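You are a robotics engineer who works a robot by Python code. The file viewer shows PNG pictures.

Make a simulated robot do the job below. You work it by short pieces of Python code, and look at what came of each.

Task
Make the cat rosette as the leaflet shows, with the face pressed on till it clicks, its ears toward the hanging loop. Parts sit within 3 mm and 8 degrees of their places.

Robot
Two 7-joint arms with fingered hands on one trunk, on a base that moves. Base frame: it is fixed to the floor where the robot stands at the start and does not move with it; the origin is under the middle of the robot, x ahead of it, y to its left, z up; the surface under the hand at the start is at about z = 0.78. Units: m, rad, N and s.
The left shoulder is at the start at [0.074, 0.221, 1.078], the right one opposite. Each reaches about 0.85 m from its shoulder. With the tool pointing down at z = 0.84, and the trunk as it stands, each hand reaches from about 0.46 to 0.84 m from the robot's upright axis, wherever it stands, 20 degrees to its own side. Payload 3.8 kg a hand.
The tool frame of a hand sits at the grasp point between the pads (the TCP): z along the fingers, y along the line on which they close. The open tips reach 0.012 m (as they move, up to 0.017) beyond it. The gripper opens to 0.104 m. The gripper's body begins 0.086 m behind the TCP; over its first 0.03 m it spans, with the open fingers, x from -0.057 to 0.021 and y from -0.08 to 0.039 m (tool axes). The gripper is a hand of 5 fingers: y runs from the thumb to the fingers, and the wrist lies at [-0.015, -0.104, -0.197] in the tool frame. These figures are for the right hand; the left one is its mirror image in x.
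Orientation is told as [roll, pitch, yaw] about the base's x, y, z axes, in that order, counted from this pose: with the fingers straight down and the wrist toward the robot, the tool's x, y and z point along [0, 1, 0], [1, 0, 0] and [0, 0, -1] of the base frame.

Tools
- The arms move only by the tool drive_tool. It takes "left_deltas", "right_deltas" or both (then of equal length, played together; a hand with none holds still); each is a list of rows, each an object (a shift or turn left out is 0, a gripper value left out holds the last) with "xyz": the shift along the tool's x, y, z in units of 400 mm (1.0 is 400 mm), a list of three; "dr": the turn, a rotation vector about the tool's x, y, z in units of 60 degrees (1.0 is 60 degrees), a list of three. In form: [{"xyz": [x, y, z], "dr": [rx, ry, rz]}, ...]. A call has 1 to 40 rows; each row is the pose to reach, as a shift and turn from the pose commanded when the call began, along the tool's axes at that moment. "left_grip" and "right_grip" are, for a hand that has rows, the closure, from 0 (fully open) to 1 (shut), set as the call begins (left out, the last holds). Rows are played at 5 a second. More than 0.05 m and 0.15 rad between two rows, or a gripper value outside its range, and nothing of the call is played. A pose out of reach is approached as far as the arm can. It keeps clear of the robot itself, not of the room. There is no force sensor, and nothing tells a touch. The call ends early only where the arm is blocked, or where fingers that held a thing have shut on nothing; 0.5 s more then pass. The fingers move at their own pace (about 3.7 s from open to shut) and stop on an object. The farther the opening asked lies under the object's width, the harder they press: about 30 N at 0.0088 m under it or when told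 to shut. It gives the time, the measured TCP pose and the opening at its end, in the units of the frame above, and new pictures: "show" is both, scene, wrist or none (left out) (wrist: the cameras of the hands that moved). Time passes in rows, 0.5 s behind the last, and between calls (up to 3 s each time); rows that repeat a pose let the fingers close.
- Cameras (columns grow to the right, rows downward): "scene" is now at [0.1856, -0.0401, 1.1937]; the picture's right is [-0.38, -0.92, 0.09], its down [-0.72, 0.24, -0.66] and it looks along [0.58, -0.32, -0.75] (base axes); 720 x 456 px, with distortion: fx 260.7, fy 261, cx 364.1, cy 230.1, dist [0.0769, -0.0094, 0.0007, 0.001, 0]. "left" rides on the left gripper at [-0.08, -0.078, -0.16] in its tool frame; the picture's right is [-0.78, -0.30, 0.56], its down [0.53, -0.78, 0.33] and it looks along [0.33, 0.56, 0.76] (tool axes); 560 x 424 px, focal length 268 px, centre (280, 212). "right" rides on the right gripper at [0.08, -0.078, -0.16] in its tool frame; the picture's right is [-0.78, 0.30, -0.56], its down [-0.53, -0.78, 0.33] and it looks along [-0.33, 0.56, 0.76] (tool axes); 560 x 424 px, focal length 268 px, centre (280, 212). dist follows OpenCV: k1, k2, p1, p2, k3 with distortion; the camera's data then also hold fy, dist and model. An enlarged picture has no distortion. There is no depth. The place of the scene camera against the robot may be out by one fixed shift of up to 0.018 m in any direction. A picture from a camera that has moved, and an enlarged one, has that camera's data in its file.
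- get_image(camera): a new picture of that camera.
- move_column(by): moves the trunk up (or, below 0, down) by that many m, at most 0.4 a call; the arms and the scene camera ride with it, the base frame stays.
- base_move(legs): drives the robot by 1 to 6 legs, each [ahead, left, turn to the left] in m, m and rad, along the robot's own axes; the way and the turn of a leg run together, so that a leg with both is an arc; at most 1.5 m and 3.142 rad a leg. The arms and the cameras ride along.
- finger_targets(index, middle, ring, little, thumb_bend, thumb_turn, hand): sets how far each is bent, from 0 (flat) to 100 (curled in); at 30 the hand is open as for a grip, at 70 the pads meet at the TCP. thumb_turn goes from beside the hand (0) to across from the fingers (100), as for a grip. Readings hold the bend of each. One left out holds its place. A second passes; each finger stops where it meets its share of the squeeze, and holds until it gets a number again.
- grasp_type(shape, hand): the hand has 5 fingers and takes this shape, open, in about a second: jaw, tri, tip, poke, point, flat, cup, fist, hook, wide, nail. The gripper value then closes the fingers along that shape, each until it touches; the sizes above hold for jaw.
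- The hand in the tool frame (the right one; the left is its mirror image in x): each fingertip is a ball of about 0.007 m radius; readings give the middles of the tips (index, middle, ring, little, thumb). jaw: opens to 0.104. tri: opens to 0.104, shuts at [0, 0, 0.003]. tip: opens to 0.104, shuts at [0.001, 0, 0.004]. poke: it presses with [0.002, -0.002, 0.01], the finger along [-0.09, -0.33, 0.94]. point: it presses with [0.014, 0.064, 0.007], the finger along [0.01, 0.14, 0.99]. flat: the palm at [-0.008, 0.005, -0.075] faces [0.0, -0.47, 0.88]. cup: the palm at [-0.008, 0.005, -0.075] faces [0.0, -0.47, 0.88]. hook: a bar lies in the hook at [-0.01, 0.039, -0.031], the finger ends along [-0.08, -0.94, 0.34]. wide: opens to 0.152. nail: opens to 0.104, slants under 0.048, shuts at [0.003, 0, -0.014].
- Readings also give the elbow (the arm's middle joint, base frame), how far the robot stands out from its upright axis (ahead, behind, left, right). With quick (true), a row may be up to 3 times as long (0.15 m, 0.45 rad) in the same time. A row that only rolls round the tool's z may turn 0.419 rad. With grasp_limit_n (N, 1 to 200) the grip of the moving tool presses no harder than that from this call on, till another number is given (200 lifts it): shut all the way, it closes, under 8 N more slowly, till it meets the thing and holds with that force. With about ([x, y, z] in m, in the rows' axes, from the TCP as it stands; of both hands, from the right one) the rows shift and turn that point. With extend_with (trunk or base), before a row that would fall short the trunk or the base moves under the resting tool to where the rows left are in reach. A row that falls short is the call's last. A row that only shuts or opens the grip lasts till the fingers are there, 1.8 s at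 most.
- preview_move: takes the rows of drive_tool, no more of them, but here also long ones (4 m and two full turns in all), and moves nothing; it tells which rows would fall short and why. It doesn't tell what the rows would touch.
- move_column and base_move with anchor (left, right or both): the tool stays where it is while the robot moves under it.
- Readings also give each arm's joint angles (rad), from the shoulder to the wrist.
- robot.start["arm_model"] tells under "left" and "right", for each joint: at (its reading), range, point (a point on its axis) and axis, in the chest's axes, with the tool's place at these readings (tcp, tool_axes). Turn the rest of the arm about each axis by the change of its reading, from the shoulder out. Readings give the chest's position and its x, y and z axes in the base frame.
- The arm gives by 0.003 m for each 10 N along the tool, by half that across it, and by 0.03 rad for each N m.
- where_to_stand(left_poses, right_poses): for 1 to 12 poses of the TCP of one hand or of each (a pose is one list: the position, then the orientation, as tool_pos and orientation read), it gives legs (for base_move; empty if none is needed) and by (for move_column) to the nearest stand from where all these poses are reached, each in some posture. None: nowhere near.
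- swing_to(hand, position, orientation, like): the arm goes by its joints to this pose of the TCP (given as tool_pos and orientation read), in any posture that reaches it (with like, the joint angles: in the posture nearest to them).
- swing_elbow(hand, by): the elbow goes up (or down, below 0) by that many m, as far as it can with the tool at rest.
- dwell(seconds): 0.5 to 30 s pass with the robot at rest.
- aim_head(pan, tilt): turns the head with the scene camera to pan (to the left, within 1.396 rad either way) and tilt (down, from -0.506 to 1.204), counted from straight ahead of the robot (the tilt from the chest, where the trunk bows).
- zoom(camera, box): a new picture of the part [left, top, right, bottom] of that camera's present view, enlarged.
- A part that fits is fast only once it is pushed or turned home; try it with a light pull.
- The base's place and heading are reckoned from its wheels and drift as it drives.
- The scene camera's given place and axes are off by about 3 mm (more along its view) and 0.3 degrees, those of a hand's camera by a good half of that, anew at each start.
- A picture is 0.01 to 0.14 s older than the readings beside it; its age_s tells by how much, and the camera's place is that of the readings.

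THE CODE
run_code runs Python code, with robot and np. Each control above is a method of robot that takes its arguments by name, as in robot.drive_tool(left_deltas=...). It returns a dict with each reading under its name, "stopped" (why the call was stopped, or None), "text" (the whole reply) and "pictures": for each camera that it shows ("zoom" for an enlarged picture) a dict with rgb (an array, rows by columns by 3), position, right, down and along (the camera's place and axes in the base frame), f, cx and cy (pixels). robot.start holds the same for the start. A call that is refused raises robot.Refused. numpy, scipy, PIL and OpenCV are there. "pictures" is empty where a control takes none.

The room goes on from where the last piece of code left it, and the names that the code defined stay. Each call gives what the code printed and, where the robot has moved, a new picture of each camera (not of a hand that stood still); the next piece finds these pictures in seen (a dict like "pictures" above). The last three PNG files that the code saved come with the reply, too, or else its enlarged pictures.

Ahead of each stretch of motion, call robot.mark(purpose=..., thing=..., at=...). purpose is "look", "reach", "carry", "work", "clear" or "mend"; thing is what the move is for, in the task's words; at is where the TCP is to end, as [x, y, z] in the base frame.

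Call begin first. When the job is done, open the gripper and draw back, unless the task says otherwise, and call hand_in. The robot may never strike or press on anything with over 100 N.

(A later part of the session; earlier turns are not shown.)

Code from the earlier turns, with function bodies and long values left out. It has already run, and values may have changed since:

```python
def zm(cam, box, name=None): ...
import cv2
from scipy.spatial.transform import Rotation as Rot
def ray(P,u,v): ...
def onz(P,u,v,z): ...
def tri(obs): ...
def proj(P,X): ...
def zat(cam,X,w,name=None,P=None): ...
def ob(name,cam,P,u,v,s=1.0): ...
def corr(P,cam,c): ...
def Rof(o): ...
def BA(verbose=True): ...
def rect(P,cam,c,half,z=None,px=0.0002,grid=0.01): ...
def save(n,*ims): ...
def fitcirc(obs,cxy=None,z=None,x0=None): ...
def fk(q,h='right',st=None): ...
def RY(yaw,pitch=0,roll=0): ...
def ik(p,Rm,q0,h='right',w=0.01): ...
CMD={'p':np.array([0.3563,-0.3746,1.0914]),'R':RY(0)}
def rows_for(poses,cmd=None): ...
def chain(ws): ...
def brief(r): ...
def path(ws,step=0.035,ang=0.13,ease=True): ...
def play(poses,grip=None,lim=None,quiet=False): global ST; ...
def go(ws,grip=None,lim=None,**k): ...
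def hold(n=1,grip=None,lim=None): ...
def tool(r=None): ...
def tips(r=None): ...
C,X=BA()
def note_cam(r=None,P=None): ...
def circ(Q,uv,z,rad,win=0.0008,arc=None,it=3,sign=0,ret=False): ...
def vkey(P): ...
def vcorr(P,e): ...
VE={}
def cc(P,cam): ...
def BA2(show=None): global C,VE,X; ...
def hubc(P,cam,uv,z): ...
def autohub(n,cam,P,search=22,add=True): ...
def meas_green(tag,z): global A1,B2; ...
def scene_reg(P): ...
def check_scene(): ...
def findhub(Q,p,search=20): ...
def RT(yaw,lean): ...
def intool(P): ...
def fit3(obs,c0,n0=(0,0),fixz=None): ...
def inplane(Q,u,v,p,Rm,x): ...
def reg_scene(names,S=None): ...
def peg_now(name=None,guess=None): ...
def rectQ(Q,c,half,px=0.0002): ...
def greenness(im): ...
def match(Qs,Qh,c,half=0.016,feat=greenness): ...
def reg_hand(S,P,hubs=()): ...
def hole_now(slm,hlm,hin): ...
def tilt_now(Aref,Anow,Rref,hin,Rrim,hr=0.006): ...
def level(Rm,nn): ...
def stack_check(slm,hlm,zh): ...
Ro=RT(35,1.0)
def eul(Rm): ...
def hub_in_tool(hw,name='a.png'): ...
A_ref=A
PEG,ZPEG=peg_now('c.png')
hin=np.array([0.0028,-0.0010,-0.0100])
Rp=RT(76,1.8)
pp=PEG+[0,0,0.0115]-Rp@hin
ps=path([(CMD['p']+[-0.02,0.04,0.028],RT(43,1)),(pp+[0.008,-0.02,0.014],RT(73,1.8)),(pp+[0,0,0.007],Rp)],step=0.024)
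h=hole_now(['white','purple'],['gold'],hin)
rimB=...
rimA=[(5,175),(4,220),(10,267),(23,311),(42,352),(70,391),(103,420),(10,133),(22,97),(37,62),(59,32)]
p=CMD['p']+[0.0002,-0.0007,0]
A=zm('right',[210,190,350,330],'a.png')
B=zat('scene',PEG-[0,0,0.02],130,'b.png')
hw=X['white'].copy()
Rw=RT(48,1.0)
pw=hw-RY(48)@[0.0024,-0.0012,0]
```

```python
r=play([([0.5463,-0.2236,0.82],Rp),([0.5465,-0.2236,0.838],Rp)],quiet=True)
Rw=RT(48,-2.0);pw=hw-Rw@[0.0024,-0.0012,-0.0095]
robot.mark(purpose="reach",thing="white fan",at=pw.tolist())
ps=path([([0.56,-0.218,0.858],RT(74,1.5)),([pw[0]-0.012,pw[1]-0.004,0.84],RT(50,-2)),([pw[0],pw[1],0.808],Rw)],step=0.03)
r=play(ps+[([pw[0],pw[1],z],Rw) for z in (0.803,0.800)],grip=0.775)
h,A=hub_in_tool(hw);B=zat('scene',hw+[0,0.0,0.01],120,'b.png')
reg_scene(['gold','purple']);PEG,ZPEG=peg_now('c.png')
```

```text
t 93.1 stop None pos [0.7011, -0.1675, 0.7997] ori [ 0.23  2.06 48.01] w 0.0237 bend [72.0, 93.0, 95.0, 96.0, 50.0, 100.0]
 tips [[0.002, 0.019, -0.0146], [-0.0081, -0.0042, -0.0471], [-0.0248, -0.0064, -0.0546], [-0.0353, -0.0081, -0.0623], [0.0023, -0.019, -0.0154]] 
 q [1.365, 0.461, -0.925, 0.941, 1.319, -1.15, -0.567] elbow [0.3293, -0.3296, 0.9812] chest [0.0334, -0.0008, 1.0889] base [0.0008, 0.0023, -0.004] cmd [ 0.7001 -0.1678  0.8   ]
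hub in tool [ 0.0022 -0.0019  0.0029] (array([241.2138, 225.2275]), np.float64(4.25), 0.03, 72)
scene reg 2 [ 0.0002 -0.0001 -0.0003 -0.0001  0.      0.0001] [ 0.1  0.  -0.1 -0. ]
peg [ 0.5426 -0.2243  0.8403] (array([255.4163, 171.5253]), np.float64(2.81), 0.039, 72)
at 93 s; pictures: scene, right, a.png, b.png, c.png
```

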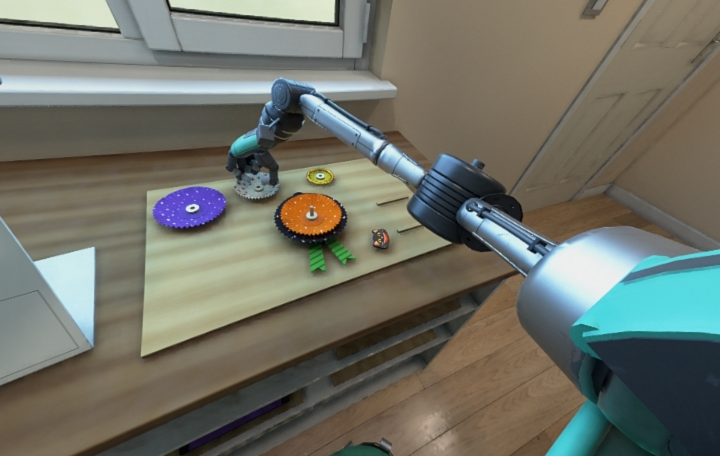

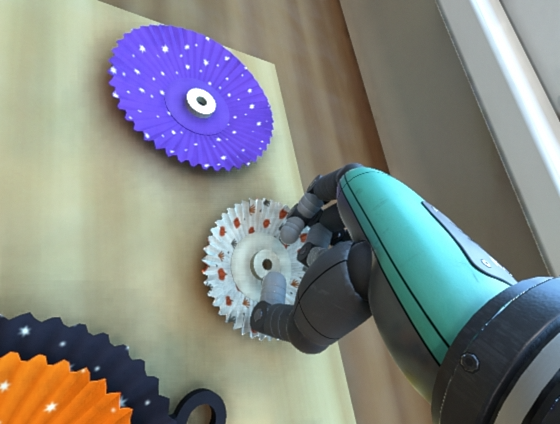

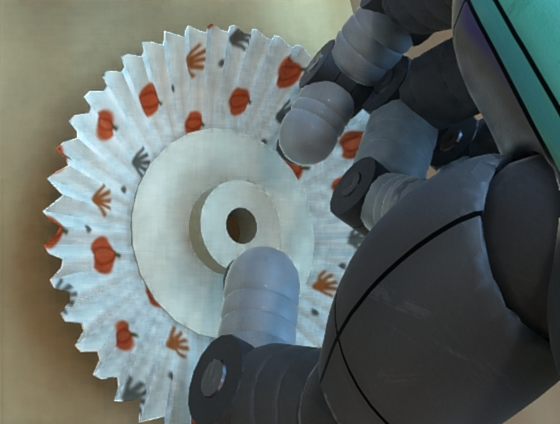

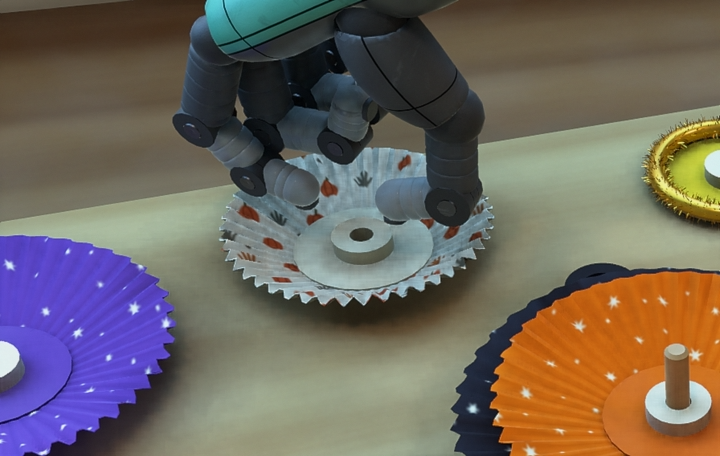

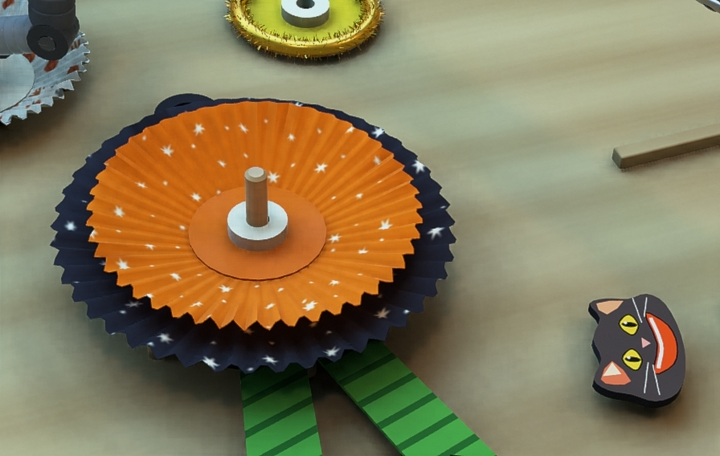

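```python
A_lvl=A;h_lvl=h
p=CMD['p'].copy()
r=play([([p[0],p[1],z],Rw) for z in (0.794,0.790,0.788,0.7868)])
A_open=zm('right',[210,190,350,330],'c.png')
r=hold(1,grip=1.0,lim=5)
print(tips())
A=zm('right',[210,190,350,330],'a.png');B=zat('scene',hw+[0,0.0,0.01],120,'b.png')
```

```text
t 94.4 stop None pos [0.6999, -0.1679, 0.7885] ori [ 0.11  1.95 47.9 ] w 0.0237 bend [72.0, 93.0, 95.0, 96.0, 50.0, 100.0]
 tips [[0.0031, 0.0174, -0.014], [-0.0081, -0.0042, -0.0471], [-0.0248, -0.0064, -0.0546], [-0.0353, -0.0081, -0.0623], [0.0019, -0.0186, -0.0158]] 
 q [1.346, 0.457, -0.922, 0.929, 1.316, -1.129, -0.581] elbow [0.3258, -0.3292, 0.9798] chest [0.0329, -0.0008, 1.089] base [0.0008, 0.0023, -0.004] cmd [ 0.7001 -0.1678  0.7868]
t 95.5 stop None pos [0.6988, -0.1681, 0.7875] ori [ 0.17  1.95 47.9 ] w 0.0148 bend [73.0, 96.0, 98.0, 99.0, 50.0, 100.0]
 tips [[0.0032, 0.015, -0.0133], [-0.008, -0.0039, -0.0522], [-0.0249, -0.0067, -0.0587], [-0.036, -0.0079, -0.0653], [0.0029, -0.0165, -0.015]] 
 q [1.344, 0.457, -0.923, 0.93, 1.316, -1.127, -0.583] elbow [0.3258, -0.3292, 0.9798] chest [0.033, -0.0008, 1.0889] base [0.0008, 0.0023, -0.004] cmd [ 0.7001 -0.1678  0.7868]
[[ 0.7068 -0.1545  0.8003]
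 [ 0.7034 -0.1751  0.8398]
 [ 0.7143 -0.1884  0.8463]
 [ 0.7218 -0.1966  0.8529]
 [ 0.686  -0.178   0.8031]]
at 95 s; pictures: scene, right, c.png, a.png, b.png
```

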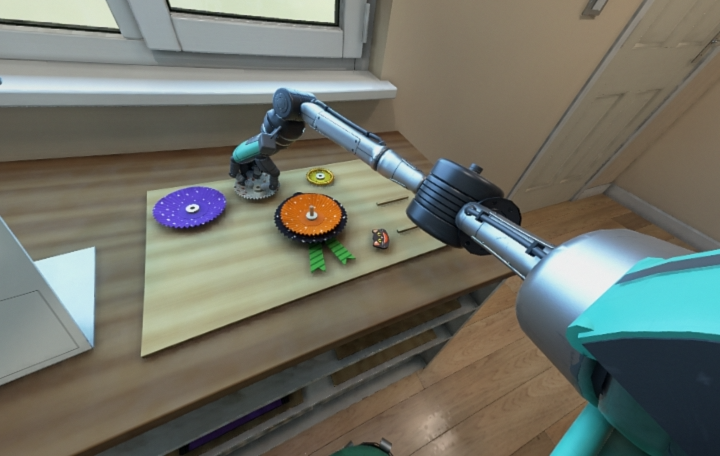

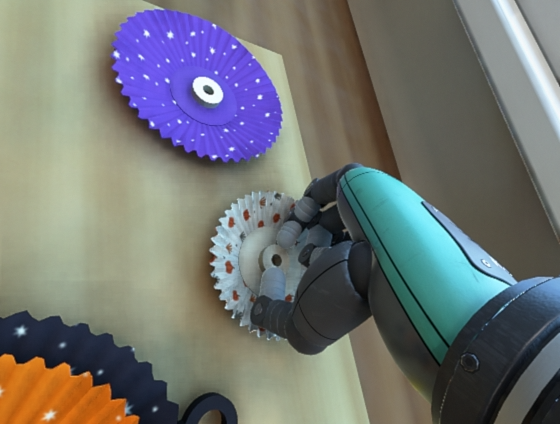

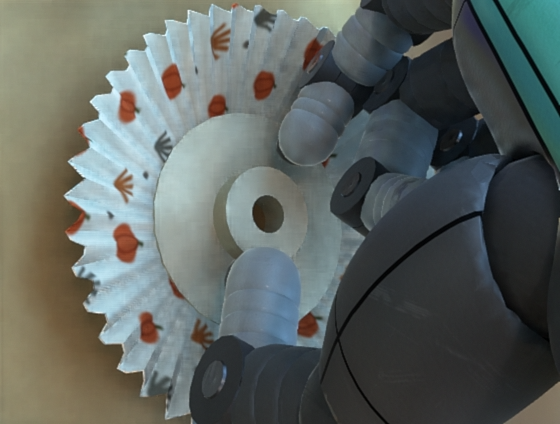

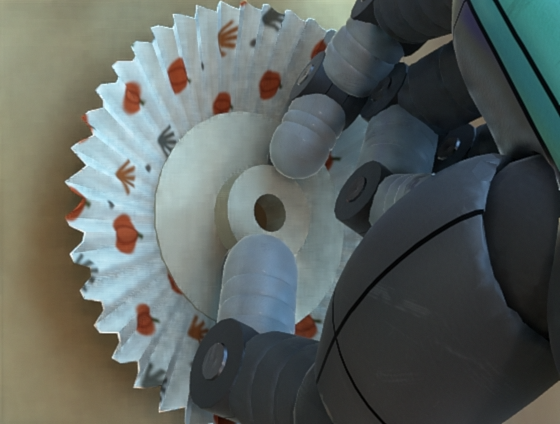

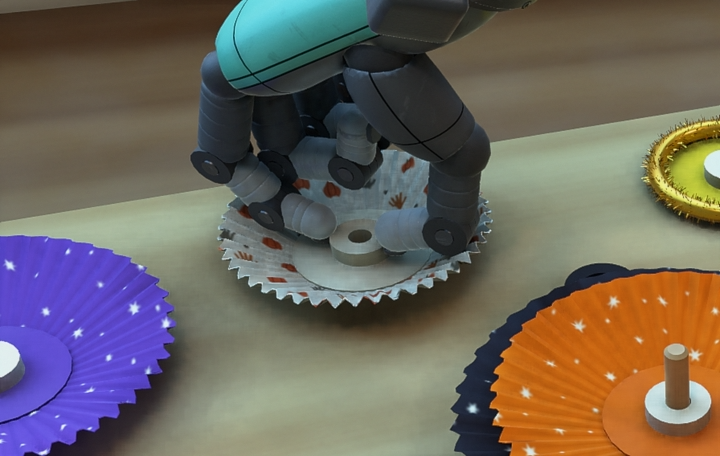

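```python
A_ref=A
robot.mark(purpose="carry",thing="white fan",at=[float(PEG[0]),float(PEG[1]),0.816])
p=CMD['p'].copy()
r=play([(p+[0,0,d],Rw) for d in(0.005,0.012,0.020,0.028)])
A=zm('right',[210,190,350,330],'a.png');B=zat('scene',hw+[0,0.0,0.03],120,'b.png')
hin0=onz(intool(A_ref),270,212.5,-0.0098);print(hin0)
nn=tilt_now(A_ref,A,Rw,hin0,0.0489)
```

```text
t 96.8 stop None pos [0.6999, -0.1675, 0.8135] ori [ 0.23  2.12 48.01] w 0.0148 bend [73.0, 100.0, 100.0, 100.0, 50.0, 100.0]
 tips [[0.0032, 0.015, -0.0133], [-0.0075, -0.0026, -0.0572], [-0.0246, -0.0064, -0.0643], [-0.0369, -0.0066, -0.0689], [0.0029, -0.0165, -0.015]] 
 q [1.401, 0.482, -0.956, 0.962, 1.347, -1.162, -0.545] elbow [0.3319, -0.3377, 0.9905] chest [0.0344, -0.0001, 1.0875] base [0.0008, 0.0023, -0.004] cmd [ 0.7001 -0.1678  0.8148]
[ 0.0025 -0.0016 -0.0098]
pts 60 rot deg [ 0.4597  0.7753 -0.0665] shift [0.     0.0002 0.0001] med res 0.31545969735987 world tilt deg [ 1.1356 -0.2421]
at 97 s; pictures: scene, right, a.png, b.png
```

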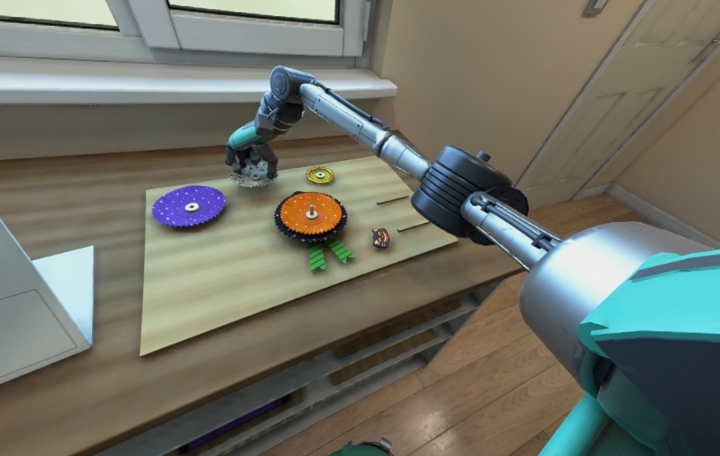

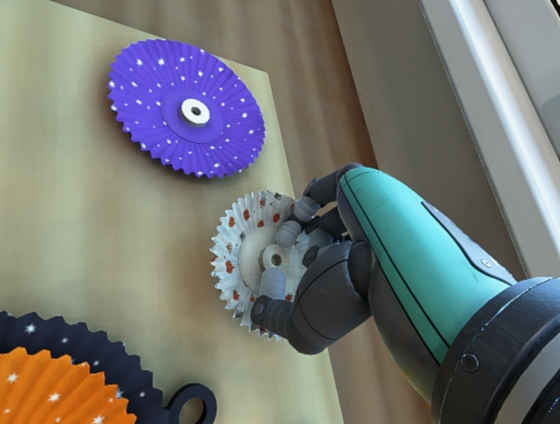

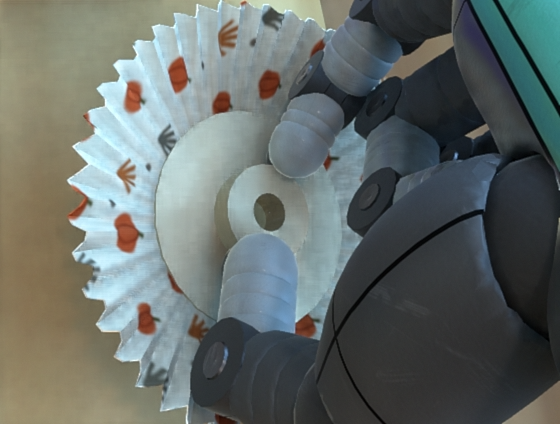

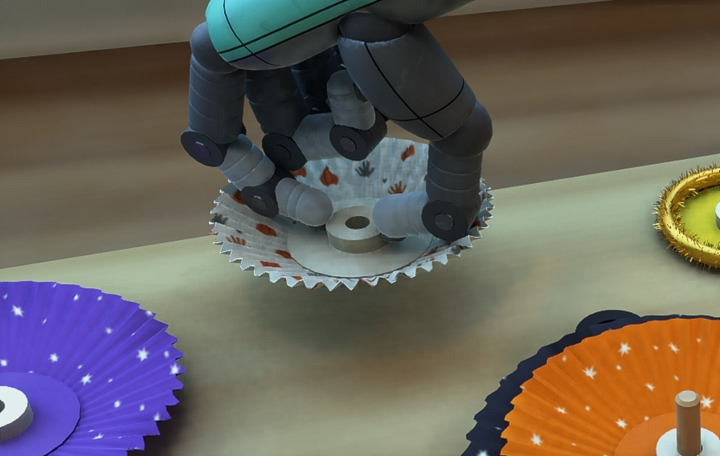

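```python
reg_scene(['gold','purple']);PEG,ZPEG=peg_now()
hin=np.array([0.0028,-0.0013,-0.0096])
Rp=level(RT(76,-2.0),nn)
pp=PEG+[0,0,0.0115]-Rp@hin
ps=path([(CMD['p']+[-0.025,-0.008,0.03],RT(54,-2)),(pp+[0.02,0.005,0.014],RT(74,-2)),(pp+[0,0,0.007],Rp)],step=0.024)
r=play(ps+[(pp+[0,0,0.004],Rp),(pp+[0,0,0.002],Rp),(pp+[0,0,0.0008],Rp),(pp,Rp)])
h=hole_now(['gold','purple'],['gold'],hin)
A=zm('right',[210,190,350,330],'a.png');B=zat('scene',PEG,120,'b.png')
nn=tilt_now(A_ref,A,Rw,hin0,0.0489)
```

```text
scene reg 2 [ 0.0003  0.     -0.0003  0.0001 -0.     -0.0001] [-0.1  0.1  0.  -0.1]
peg [ 0.5426 -0.2243  0.8403] (array([255.2841, 165.7972]), np.float64(2.84), 0.053, 72)
t 99.5 stop None pos [0.5459, -0.2243, 0.8417] ori [-0.74  1.49 76.09] w 0.0149 bend [73.0, 100.0, 100.0, 100.0, 50.0, 100.0]
 tips [[0.0032, 0.015, -0.0133], [-0.0075, -0.0026, -0.0572], [-0.025, -0.0042, -0.0638], [-0.0369, -0.0066, -0.0689], [0.0029, -0.0165, -0.015]] 
 q [1.154, 0.955, -0.808, 1.607, 1.672, -1.361, -0.855] elbow [0.2362, -0.4474, 0.9841] chest [0.0345, -0.0002, 1.0872] base [0.0008, 0.0023, -0.004] cmd [ 0.5457 -0.224   0.8423]
scene reg 2 [ 0.0001 -0.0001 -0.0002 -0.     -0.      0.0001] [ 0.  0. -0. -0.]
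tail match 0.98 [-6.9593 10.4036]
tail match 0.99 [-6.1899  7.7237]
gold [-6.7964  3.7587] (np.float64(4.24), 0.029, 72)
hand reg 3 [ 0.0002 -0.0006 -0.0012  0.0001  0.001   0.001 ] [ 0.2 -0.8 -0.2  0.4  0.1  0.3]
hole [ 0.543  -0.2245  0.8519] miss [0. 0.] (np.float64(4.31), 0.03, 72) (np.float64(4.25), 0.064, 72) in tool [ 0.0027 -0.0011 -0.0102] minus cmd [-0.0028 -0.0005  0.0096] 
 OFFSET from peg [ 0.0003 -0.0002  0.0115]
pts 60 rot deg [0.4651 0.9048 0.4375] shift [ 0.      0.0001 -0.    ] med res 1.35410304394739 world tilt deg [ 0.1303 -0.0824]
at 100 s; pictures: scene, right, a.png, b.png
```

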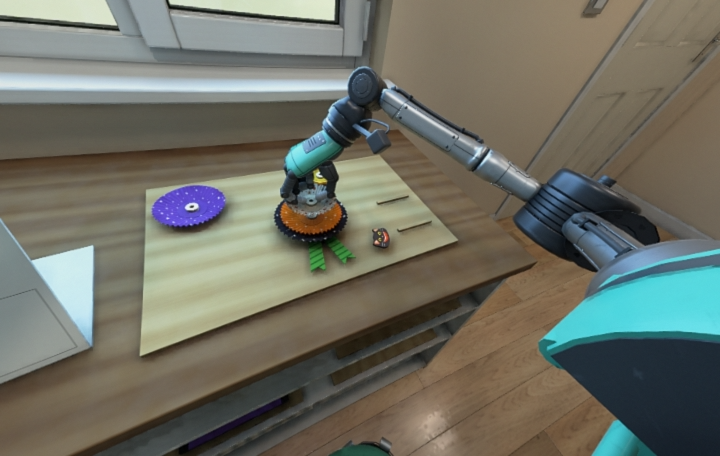

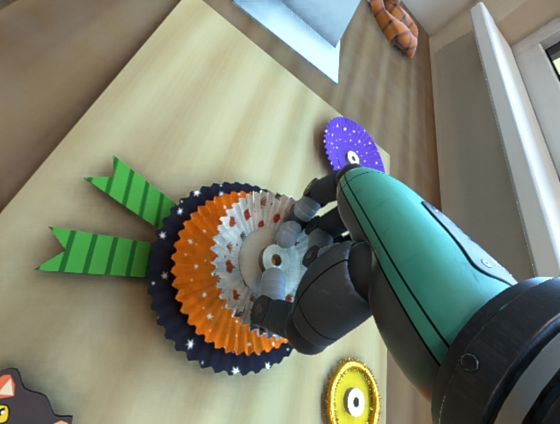

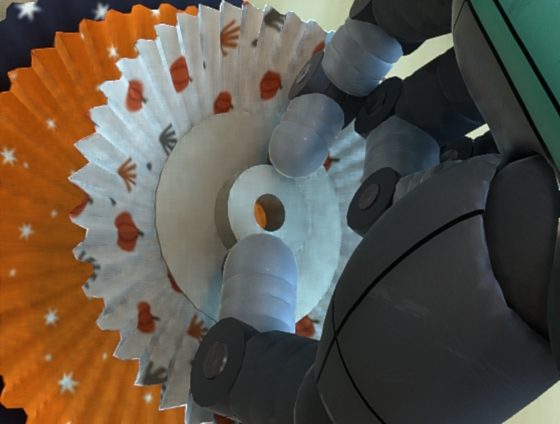

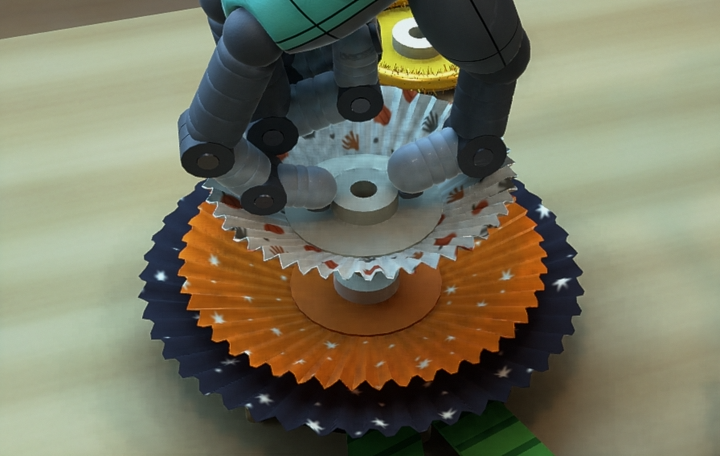

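```python
p=CMD['p']+[-0.0003,0.0003,0]
r=play([(p+[0,0,-d],Rp) for d in (0.0015,0.0035,0.006,0.0088)])
A=zm('right',[210,190,350,330],'a.png');B=zat('scene',PEG,130,'b.png')
```

```text
t 100.6 stop None pos [0.545, -0.2241, 0.8335] ori [-0.74  1.49 76.09] w 0.0144 bend [73.0, 100.0, 100.0, 100.0, 50.0, 100.0]
 tips [[0.0028, 0.014, -0.0138], [-0.0075, -0.0026, -0.0572], [-0.025, -0.0042, -0.0638], [-0.0369, -0.0066, -0.0689], [0.0028, -0.0171, -0.0142]] 
 q [1.134, 0.955, -0.812, 1.609, 1.665, -1.344, -0.862] elbow [0.2324, -0.4487, 0.979] chest [0.0345, -0.0002, 1.0872] base [0.0008, 0.0023, -0.004] cmd [ 0.5454 -0.2237  0.8335]
at 101 s; pictures: scene, right, a.png, b.png
```

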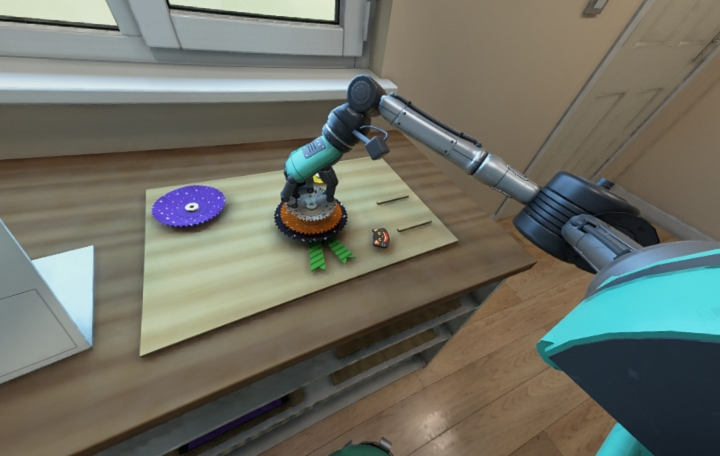

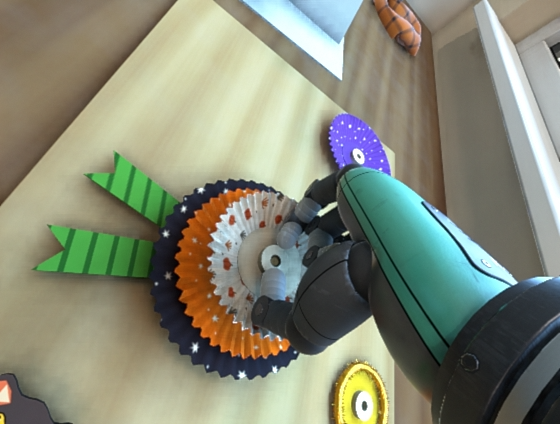

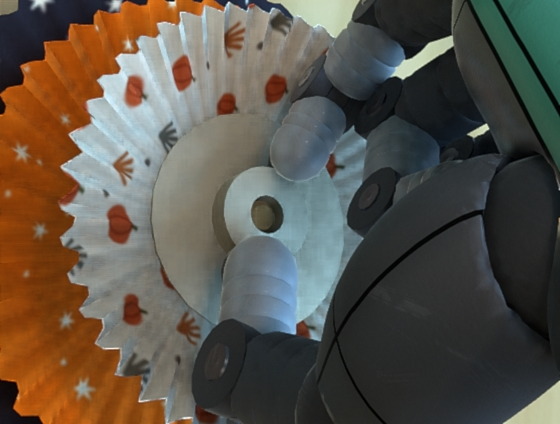

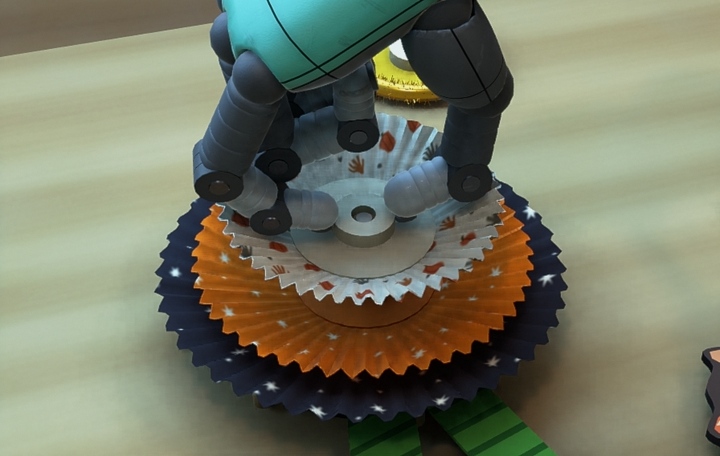

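```python
nn=tilt_now(A_ref,A,Rw,hin0,0.0489)
rimA=[(60,165),(58,199),(61,235),(68,272),(79,307),(95,341),(115,371),(139,398),(166,420),(69,131),(83,100),(98,73),(117,52),(137,35),(158,21),(180,12),(204,6),(229,3)]
rimB=[(219,219),(224,235),(231,247),(241,258),(252,268),(266,278),(282,287),(299,294),(318,299),(338,303),(358,305),(379,305),(400,303),(419,297),(437,290),(453,281),(467,271),(480,260),(490,249),(498,237),(503,225),(506,212)]
print(fit3([(cc(B,'scene'),rimB,0.0489,0.0057,1),(cc(A,'right'),rimA,0.0489,0.0057,1)],h))
print(fit3([(cc(A,'right'),rimA,0.0489,0.0057,1),(cc(A,'right'),[(267,214)],0,0,3)],h))
print(fit3([(cc(B,'scene'),rimB,0.0489,0.0057,1),(cc(B,'scene'),[(363,213.5)],0,0,3)],h))
```

```text
pts 59 rot deg [-0.6388 -1.8232  4.1795] shift [ 0.0004 -0.0006  0.0002] med res 1.7323198314953223 world tilt deg [-2.9113 -0.3898]
(array([ 0.5416, -0.2251,  0.842 ]), array([-1.7441,  1.4081]), 0.44782276226033385)
(array([ 0.5415, -0.2255,  0.8429]), array([-3.0537,  1.4335]), 0.10499676707557515)
(array([ 0.5423, -0.2242,  0.8423]), array([-2.6651,  0.466 ]), 0.4015908690464946)
at 101 s; pictures: none, as the robot has not moved
```

```python
Rp=Rot.from_euler('y',1.5,degrees=True).as_matrix()@Rp
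r=go([([0.5453,-0.2234,0.8172],Rp)],step=0.005)
A=zm('right',[210,190,350,330],'c.png')
robot.mark(purpose="clear",thing="white fan",at=[0.5453,-0.2234,0.86])
r=play([([0.5453,-0.2234,0.8177],Rp),([0.5453,-0.2234,0.8187],Rp)],grip=0.775)
A=zm('right',[210,190,350,330],'a.png');B=zat('scene',PEG-[0,0,0.02],130,'b.png')
```

```text
t 101.9 stop None pos [0.5458, -0.2229, 0.8159] ori [ 0.46  2.01 75.97] w 0.0144 bend [73.0, 100.0, 100.0, 100.0, 50.0, 100.0]
 tips [[0.0028, 0.014, -0.0138], [-0.0075, -0.0026, -0.0572], [-0.025, -0.0042, -0.0638], [-0.0369, -0.0066, -0.0689], [0.0028, -0.0171, -0.0142]] 
 q [1.121, 0.937, -0.824, 1.581, 1.656, -1.34, -0.876] elbow [0.2325, -0.4449, 0.9756] chest [0.0345, -0.0002, 1.0872] base [0.0008, 0.0023, -0.004] cmd [ 0.5453 -0.2234  0.8172]
t 103.3 stop None pos [0.5453, -0.2229, 0.8184] ori [ 0.34  2.01 75.97] w 0.0228 bend [71.0, 93.0, 95.0, 97.0, 50.0, 100.0]
 tips [[0.003, 0.0191, -0.0128], [-0.0079, -0.0043, -0.0481], [-0.0243, -0.007, -0.0565], [-0.0362, -0.0077, -0.0626], [0.0031, -0.0204, -0.0149]] 
 q [1.122, 0.937, -0.822, 1.581, 1.656, -1.342, -0.873] elbow [0.2325, -0.4449, 0.9756] chest [0.0345, -0.0001, 1.0872] base [0.0008, 0.0023, -0.004] cmd [ 0.5453 -0.2234  0.8187]
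at 103 s; pictures: scene, right, c.png, a.png, b.png
```

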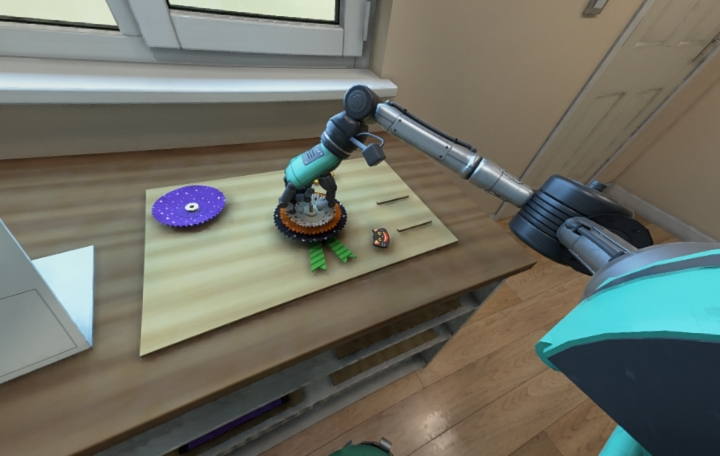

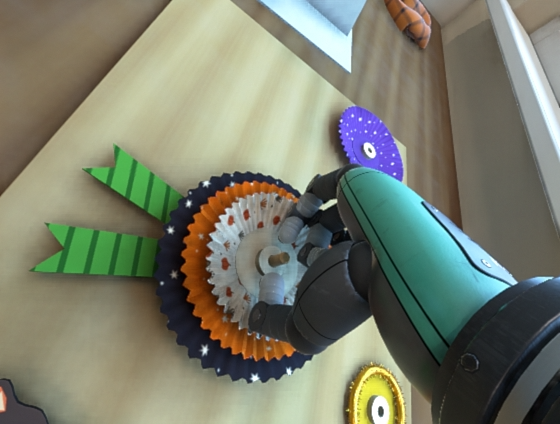

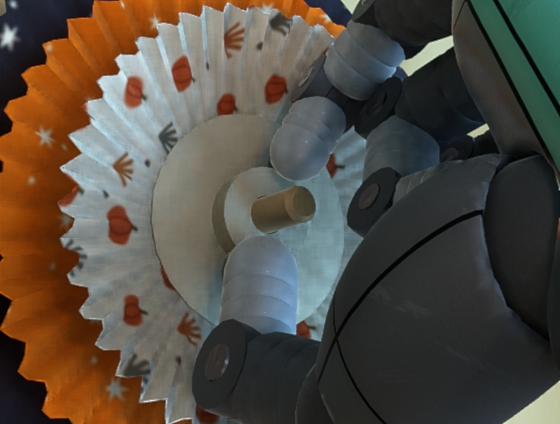

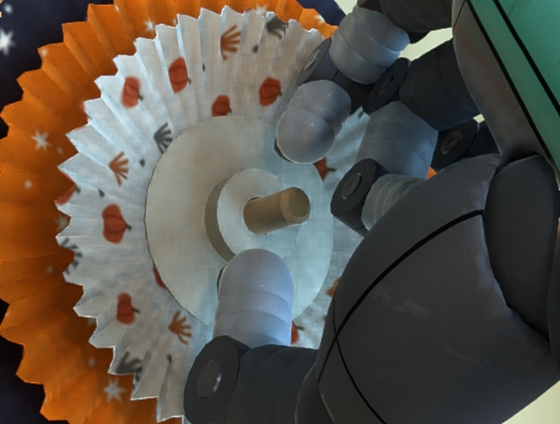

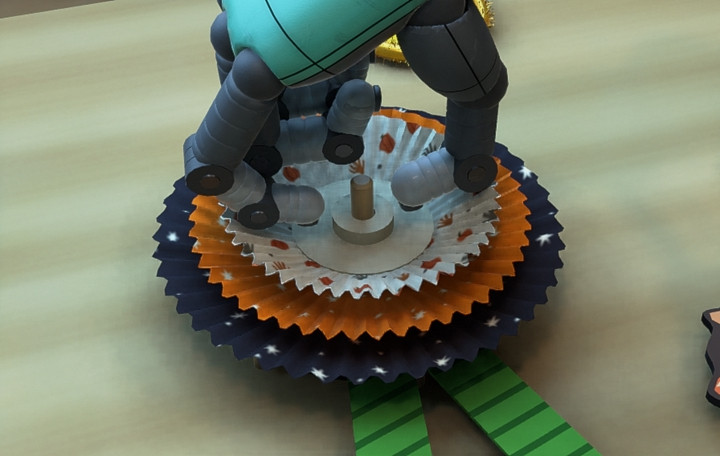

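```python
r=play([([0.5454,-0.2235,0.828],Rp),([0.5456,-0.2236,0.842],Rp)],quiet=True)
hg=X['gold'].copy()
Rw=RT(48,-0.5);pw=hg-Rw@[0.0024,-0.0012,-0.0095]
robot.mark(purpose="reach",thing="gold disc",at=pw.tolist())
ps=path([([0.56,-0.233,0.858],RT(73,-1.5)),([pw[0]-0.01,pw[1]+0.007,0.84],RT(50,-0.5)),([pw[0],pw[1],0.808],Rw)],step=0.03)
r=play(ps+[([pw[0],pw[1],z],Rw) for z in (0.803,0.800)])
h,A=hub_in_tool(hg);B=zat('scene',hg+[0,0.0,0.01],120,'b.png')
reg_scene(['gold','purple']);PEG,ZPEG=peg_now('c.png')
```

```text
t 106.5 stop None pos [0.6866, -0.3168, 0.7995] ori [-0.06  0.57 48.01] w 0.0226 bend [71.0, 93.0, 95.0, 96.0, 50.0, 100.0]
 tips [[0.003, 0.0191, -0.0128], [-0.0079, -0.0043, -0.0481], [-0.0243, -0.007, -0.0565], [-0.0357, -0.0088, -0.0619], [0.0031, -0.0204, -0.0149]] 
 q [1.339, 0.67, -0.836, 0.848, 1.497, -1.215, -0.885] elbow [0.2979, -0.3871, 0.9876] chest [0.0343, -0.0001, 1.0878] base [0.0008, 0.0023, -0.004] cmd [ 0.6856 -0.3168  0.8   ]
hub in tool [ 0.0017 -0.0021  0.0026] (array([243.2323, 226.5206]), np.float64(4.26), 0.029, 72)
scene reg 2 [ 0.0003 -0.0001 -0.0004 -0.0001 -0.      0.0001] [ 0.1  0.  -0.1 -0. ]
peg [ 0.5447 -0.2286  0.8403] (array([263.4082, 160.0713]), np.float64(2.88), 0.112, 52)
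at 106 s; pictures: scene, right, a.png, b.png, c.png
```

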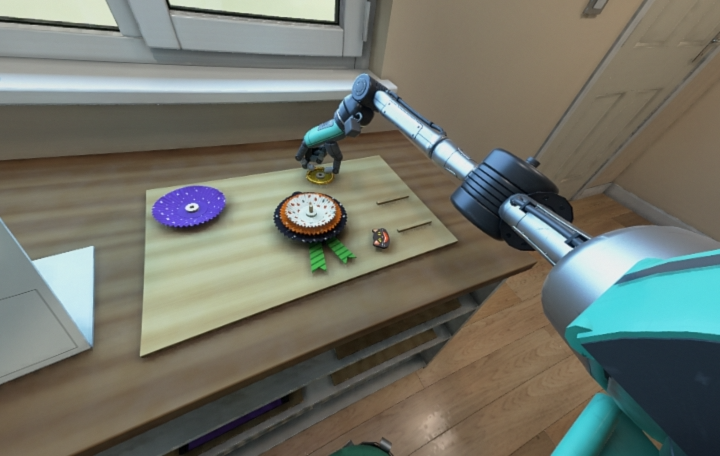

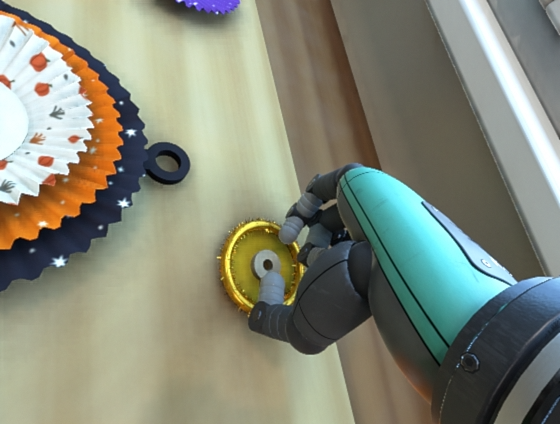

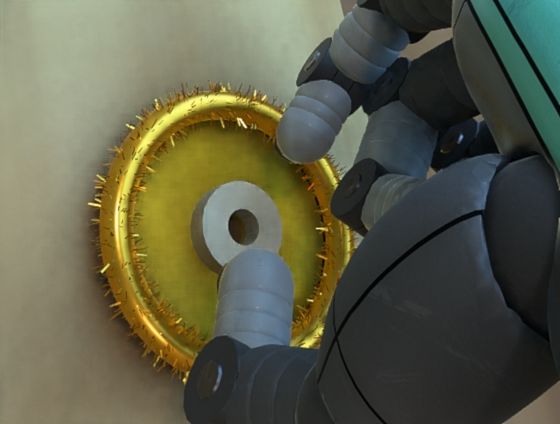

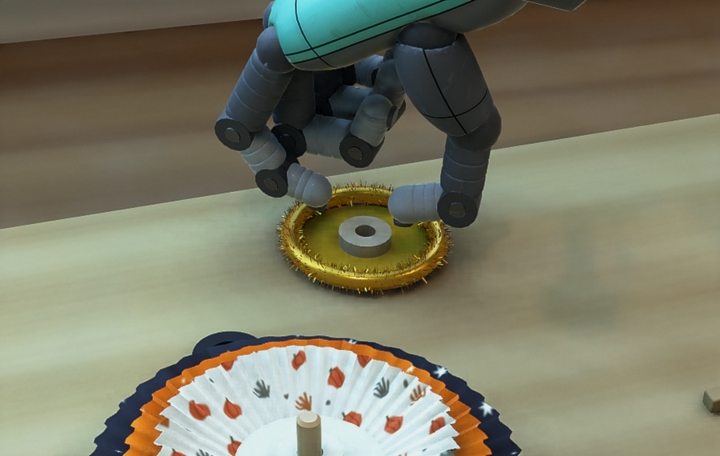

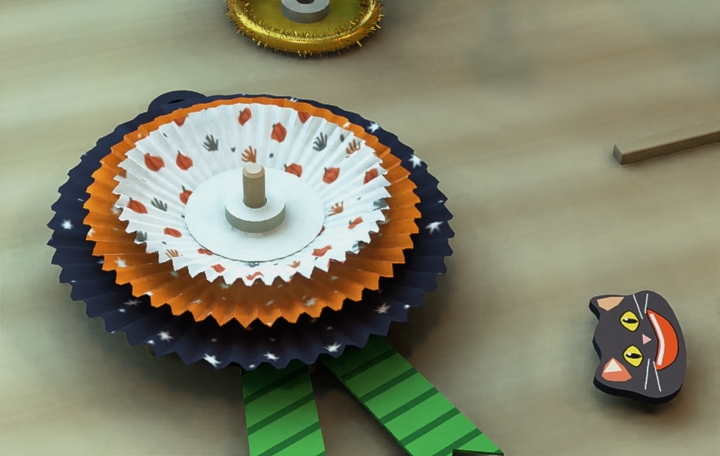

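```python
p=CMD['p']+RY(48)@[-0.0002,-0.0002,0]
r=play([([p[0],p[1],z],Rw) for z in (0.794,0.790,0.7878,0.7865)])
A_open=zm('right',[210,190,350,330])
r=hold(1,grip=1.0,lim=5)
print(tips())
A=zm('right',[210,190,350,330],'a.png');B=zat('scene',hg+[0,0.0,0.01],120,'b.png')
save('c.png',cv2.resize(ZPEG['rgb'][150:240,210:300],None,fx=8,fy=8,interpolation=cv2.INTER_CUBIC))
```

```text
t 107.6 stop None pos [0.6854, -0.3154, 0.789] ori [ 0.06  0.23 48.13] w 0.0234 bend [72.0, 93.0, 95.0, 96.0, 50.0, 100.0]
 tips [[0.0021, 0.0178, -0.0154], [-0.0079, -0.0043, -0.0481], [-0.0243, -0.007, -0.0565], [-0.0357, -0.0088, -0.0619], [0.0031, -0.0204, -0.0149]] 
 q [1.323, 0.66, -0.829, 0.831, 1.499, -1.197, -0.906] elbow [0.2989, -0.3823, 0.9879] chest [0.0341, 0.0009, 1.0878] base [0.0008, 0.0023, -0.004] cmd [ 0.6856 -0.3171  0.7865]
t 109.3 stop None pos [0.6858, -0.3151, 0.7898] ori [ 0.06  0.23 48.13] w 0.0 bend [76.0, 93.0, 95.0, 96.0, 52.0, 100.0]
 tips [[0.0038, 0.0035, -0.0138], [-0.0079, -0.0043, -0.0481], [-0.0243, -0.007, -0.0565], [-0.0357, -0.0088, -0.0619], [0.0028, -0.0066, -0.0137]] 
 q [1.325, 0.66, -0.829, 0.831, 1.497, -1.199, -0.902] elbow [0.2989, -0.3823, 0.9879] chest [0.0341, 0.0008, 1.0877] base [0.0008, 0.0023, -0.004] cmd [ 0.6856 -0.3171  0.7865]
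[[ 0.6854 -0.3099  0.8036]
 [ 0.689  -0.3235  0.8379]
 [ 0.6994 -0.3364  0.8463]
 [ 0.7067 -0.3453  0.8517]
 [ 0.6794 -0.3181  0.8035]]
at 109 s; pictures: scene, right, a.png, b.png, c.png
```

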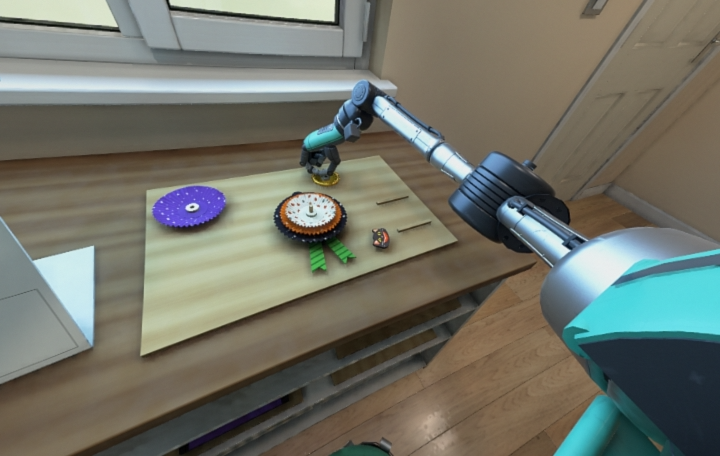

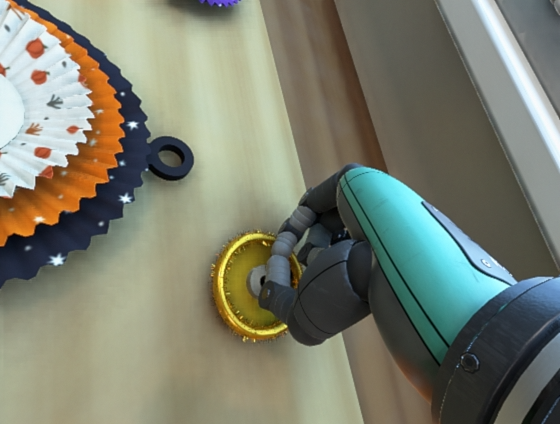

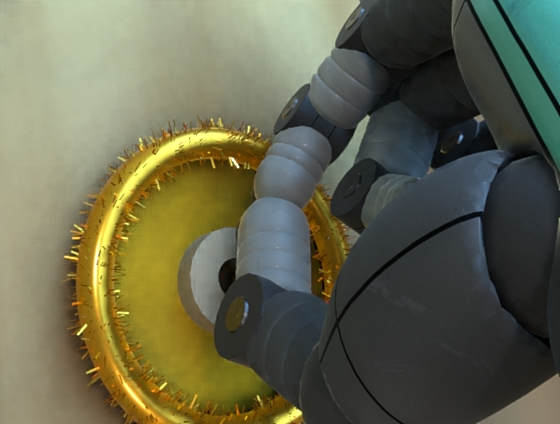

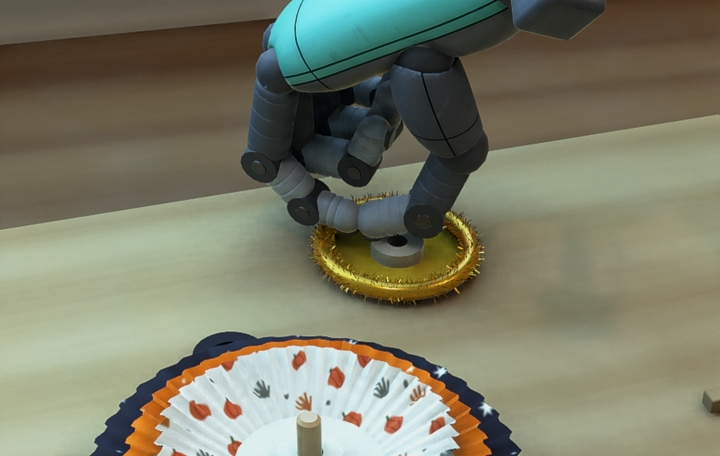

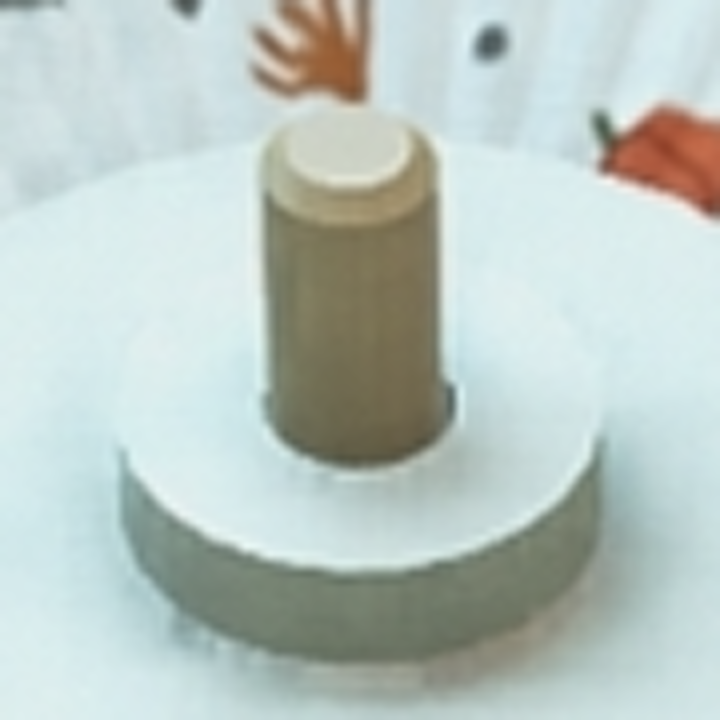

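```python
Q=cc(B,'scene');g=onz(Q,397,241,0.797);print(g,onz(cc(A,'right'),234,276,0.797))
Rw=RT(50,1.0)
robot.mark(purpose="mend",thing="gold disc",at=[float(g[0]),float(g[1]),0.801])
p=CMD['p'].copy()
r=play([(p+[0,0,0.012],CMD['R']),((p+g)/2*[1,1,0]+[0,0,0.815],RT(49,0)),([g[0],g[1],0.826],Rw)],quiet=True)
ST=robot.grasp_type(shape="tri",hand="right")
robot.mark(purpose="reach",thing="gold disc",at=[float(g[0]),float(g[1]),0.801])
r=play([([g[0],g[1],z],Rw) for z in (0.822,0.817,0.814)],grip=0.22)
S=robot.get_image(camera='scene')['pictures']['scene'];VE[vkey(S)]=np.array([0.0003,-0.0001,-0.0004,0,0,0]);reg_scene(['purple'],S)
B=zat('scene',g+[0,0.0,0.01],120,'b.png');Q=cc(B,'scene');b=findhub(Q,g);hg=onz(Q,*b[0],0.7972);print(hg,b)
h,A=hub_in_tool(hg)
```

```text
[ 0.6715 -0.3251  0.797 ] [ 0.6708 -0.3243  0.797 ]
t 112.3 stop None pos [0.6721, -0.3233, 0.8135] ori [-0.06 -1.03 50.13] w 0.0791 bend [39.0, 39.0, 95.0, 96.0, 40.0, 98.0]
 tips [[0.0094, 0.0484, 0.004], [-0.0096, 0.0471, 0.0042], [-0.0247, -0.007, -0.0554], [-0.0364, -0.0081, -0.0621], [0.0002, -0.048, 0.0036]] 
 q [1.293, 0.742, -0.785, 0.956, 1.531, -1.246, -0.892] elbow [0.2851, -0.4015, 0.9892] chest [0.0341, 0.0005, 1.0873] base [0.0008, 0.0023, -0.004] cmd [ 0.6715 -0.3251  0.814 ]
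scene reg 1 [-0.     -0.0002 -0.      0.     -0.      0.    ] [-0. -0.]
[ 0.6707 -0.3259  0.7972] (array([370.3809, 234.882 ]), np.float64(4.21), 0.059, 72)
hub in tool [-0.0012 -0.0033  0.0165] (array([221.5169, 246.4209]), np.float64(4.23), 0.03, 72)
at 112 s; pictures: scene, right, b.png, a.png
```

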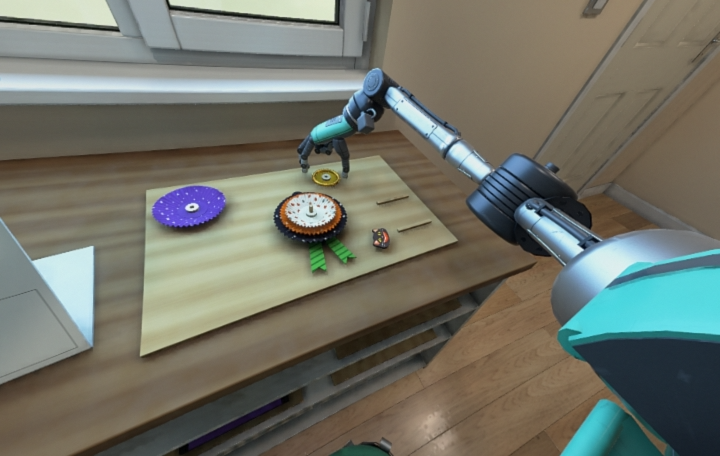

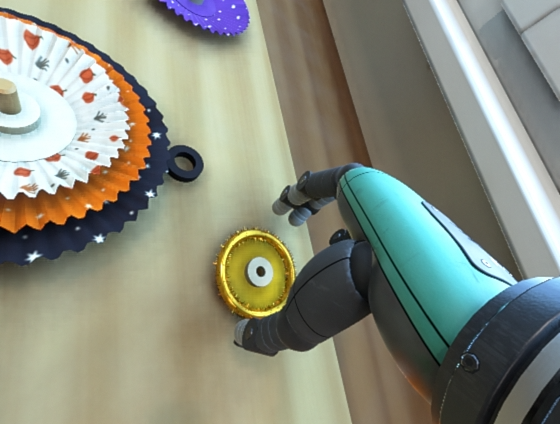

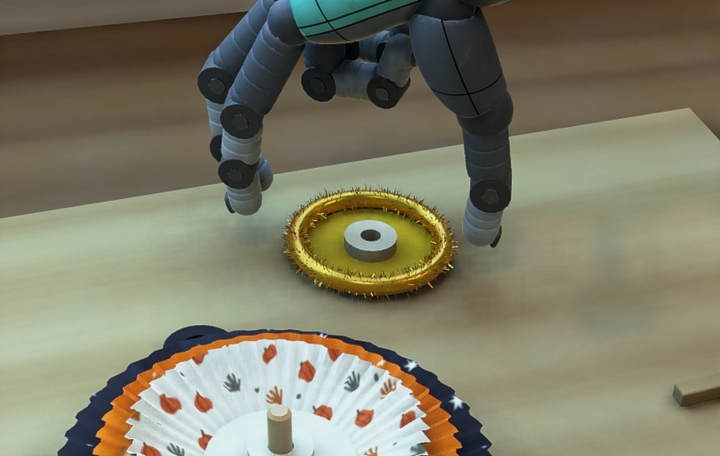

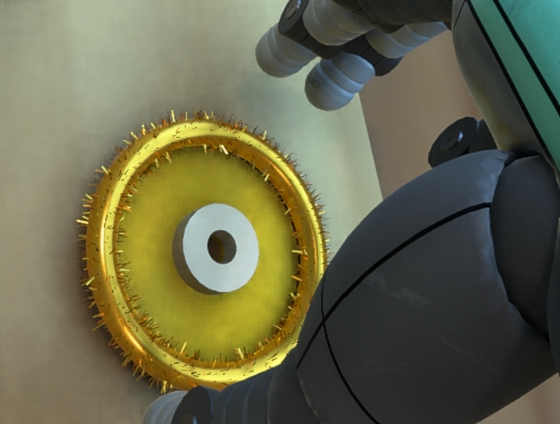

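```python
r=play([([0.6707,-0.3264,z],Rw) for z in (0.808,0.804,0.802,0.8011)])
r=hold(1,grip=0.50,lim=5)
print(tips())
A=zm('right',[205,195,335,340],'a.png');B=zat('scene',hg+[0,0.0,0.01],120,'b.png')
```

```text
t 113.3 stop None pos [0.6715, -0.3266, 0.8004] ori [-0.06 -1.03 50.13] w 0.0791 bend [39.0, 39.0, 95.0, 96.0, 40.0, 98.0]
 tips [[0.0094, 0.0484, 0.004], [-0.0096, 0.0471, 0.0042], [-0.0247, -0.007, -0.0554], [-0.0364, -0.0081, -0.0621], [-0.0002, -0.049, 0.0031]] 
 q [1.276, 0.735, -0.78, 0.935, 1.534, -1.232, -0.922] elbow [0.2842, -0.4033, 0.981] chest [0.0341, 0.0006, 1.0873] base [0.0008, 0.0023, -0.004] cmd [ 0.6707 -0.3264  0.8011]
t 114.4 stop None pos [0.6716, -0.3266, 0.8008] ori [-0.06 -1.03 50.13] w 0.0673 bend [43.0, 43.0, 98.0, 99.0, 45.0, 99.0]
 tips [[0.008, 0.0426, 0.0035], [-0.0087, 0.0417, 0.0037], [-0.0246, -0.0079, -0.0605], [-0.0363, -0.008, -0.0664], [0.0001, -0.041, 0.003]] 
 q [1.276, 0.737, -0.78, 0.935, 1.534, -1.23, -0.92] elbow [0.2842, -0.4033, 0.981] chest [0.0341, 0.0006, 1.0873] base [0.0008, 0.0023, -0.004] cmd [ 0.6707 -0.3264  0.8011]
[[ 0.6928 -0.2887  0.7981]
 [ 0.705  -0.3001  0.7979]
 [ 0.6847 -0.3492  0.8612]
 [ 0.6935 -0.3569  0.8671]
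 [ 0.6453 -0.358   0.7971]]
at 114 s; pictures: scene, right, a.png, b.png
```

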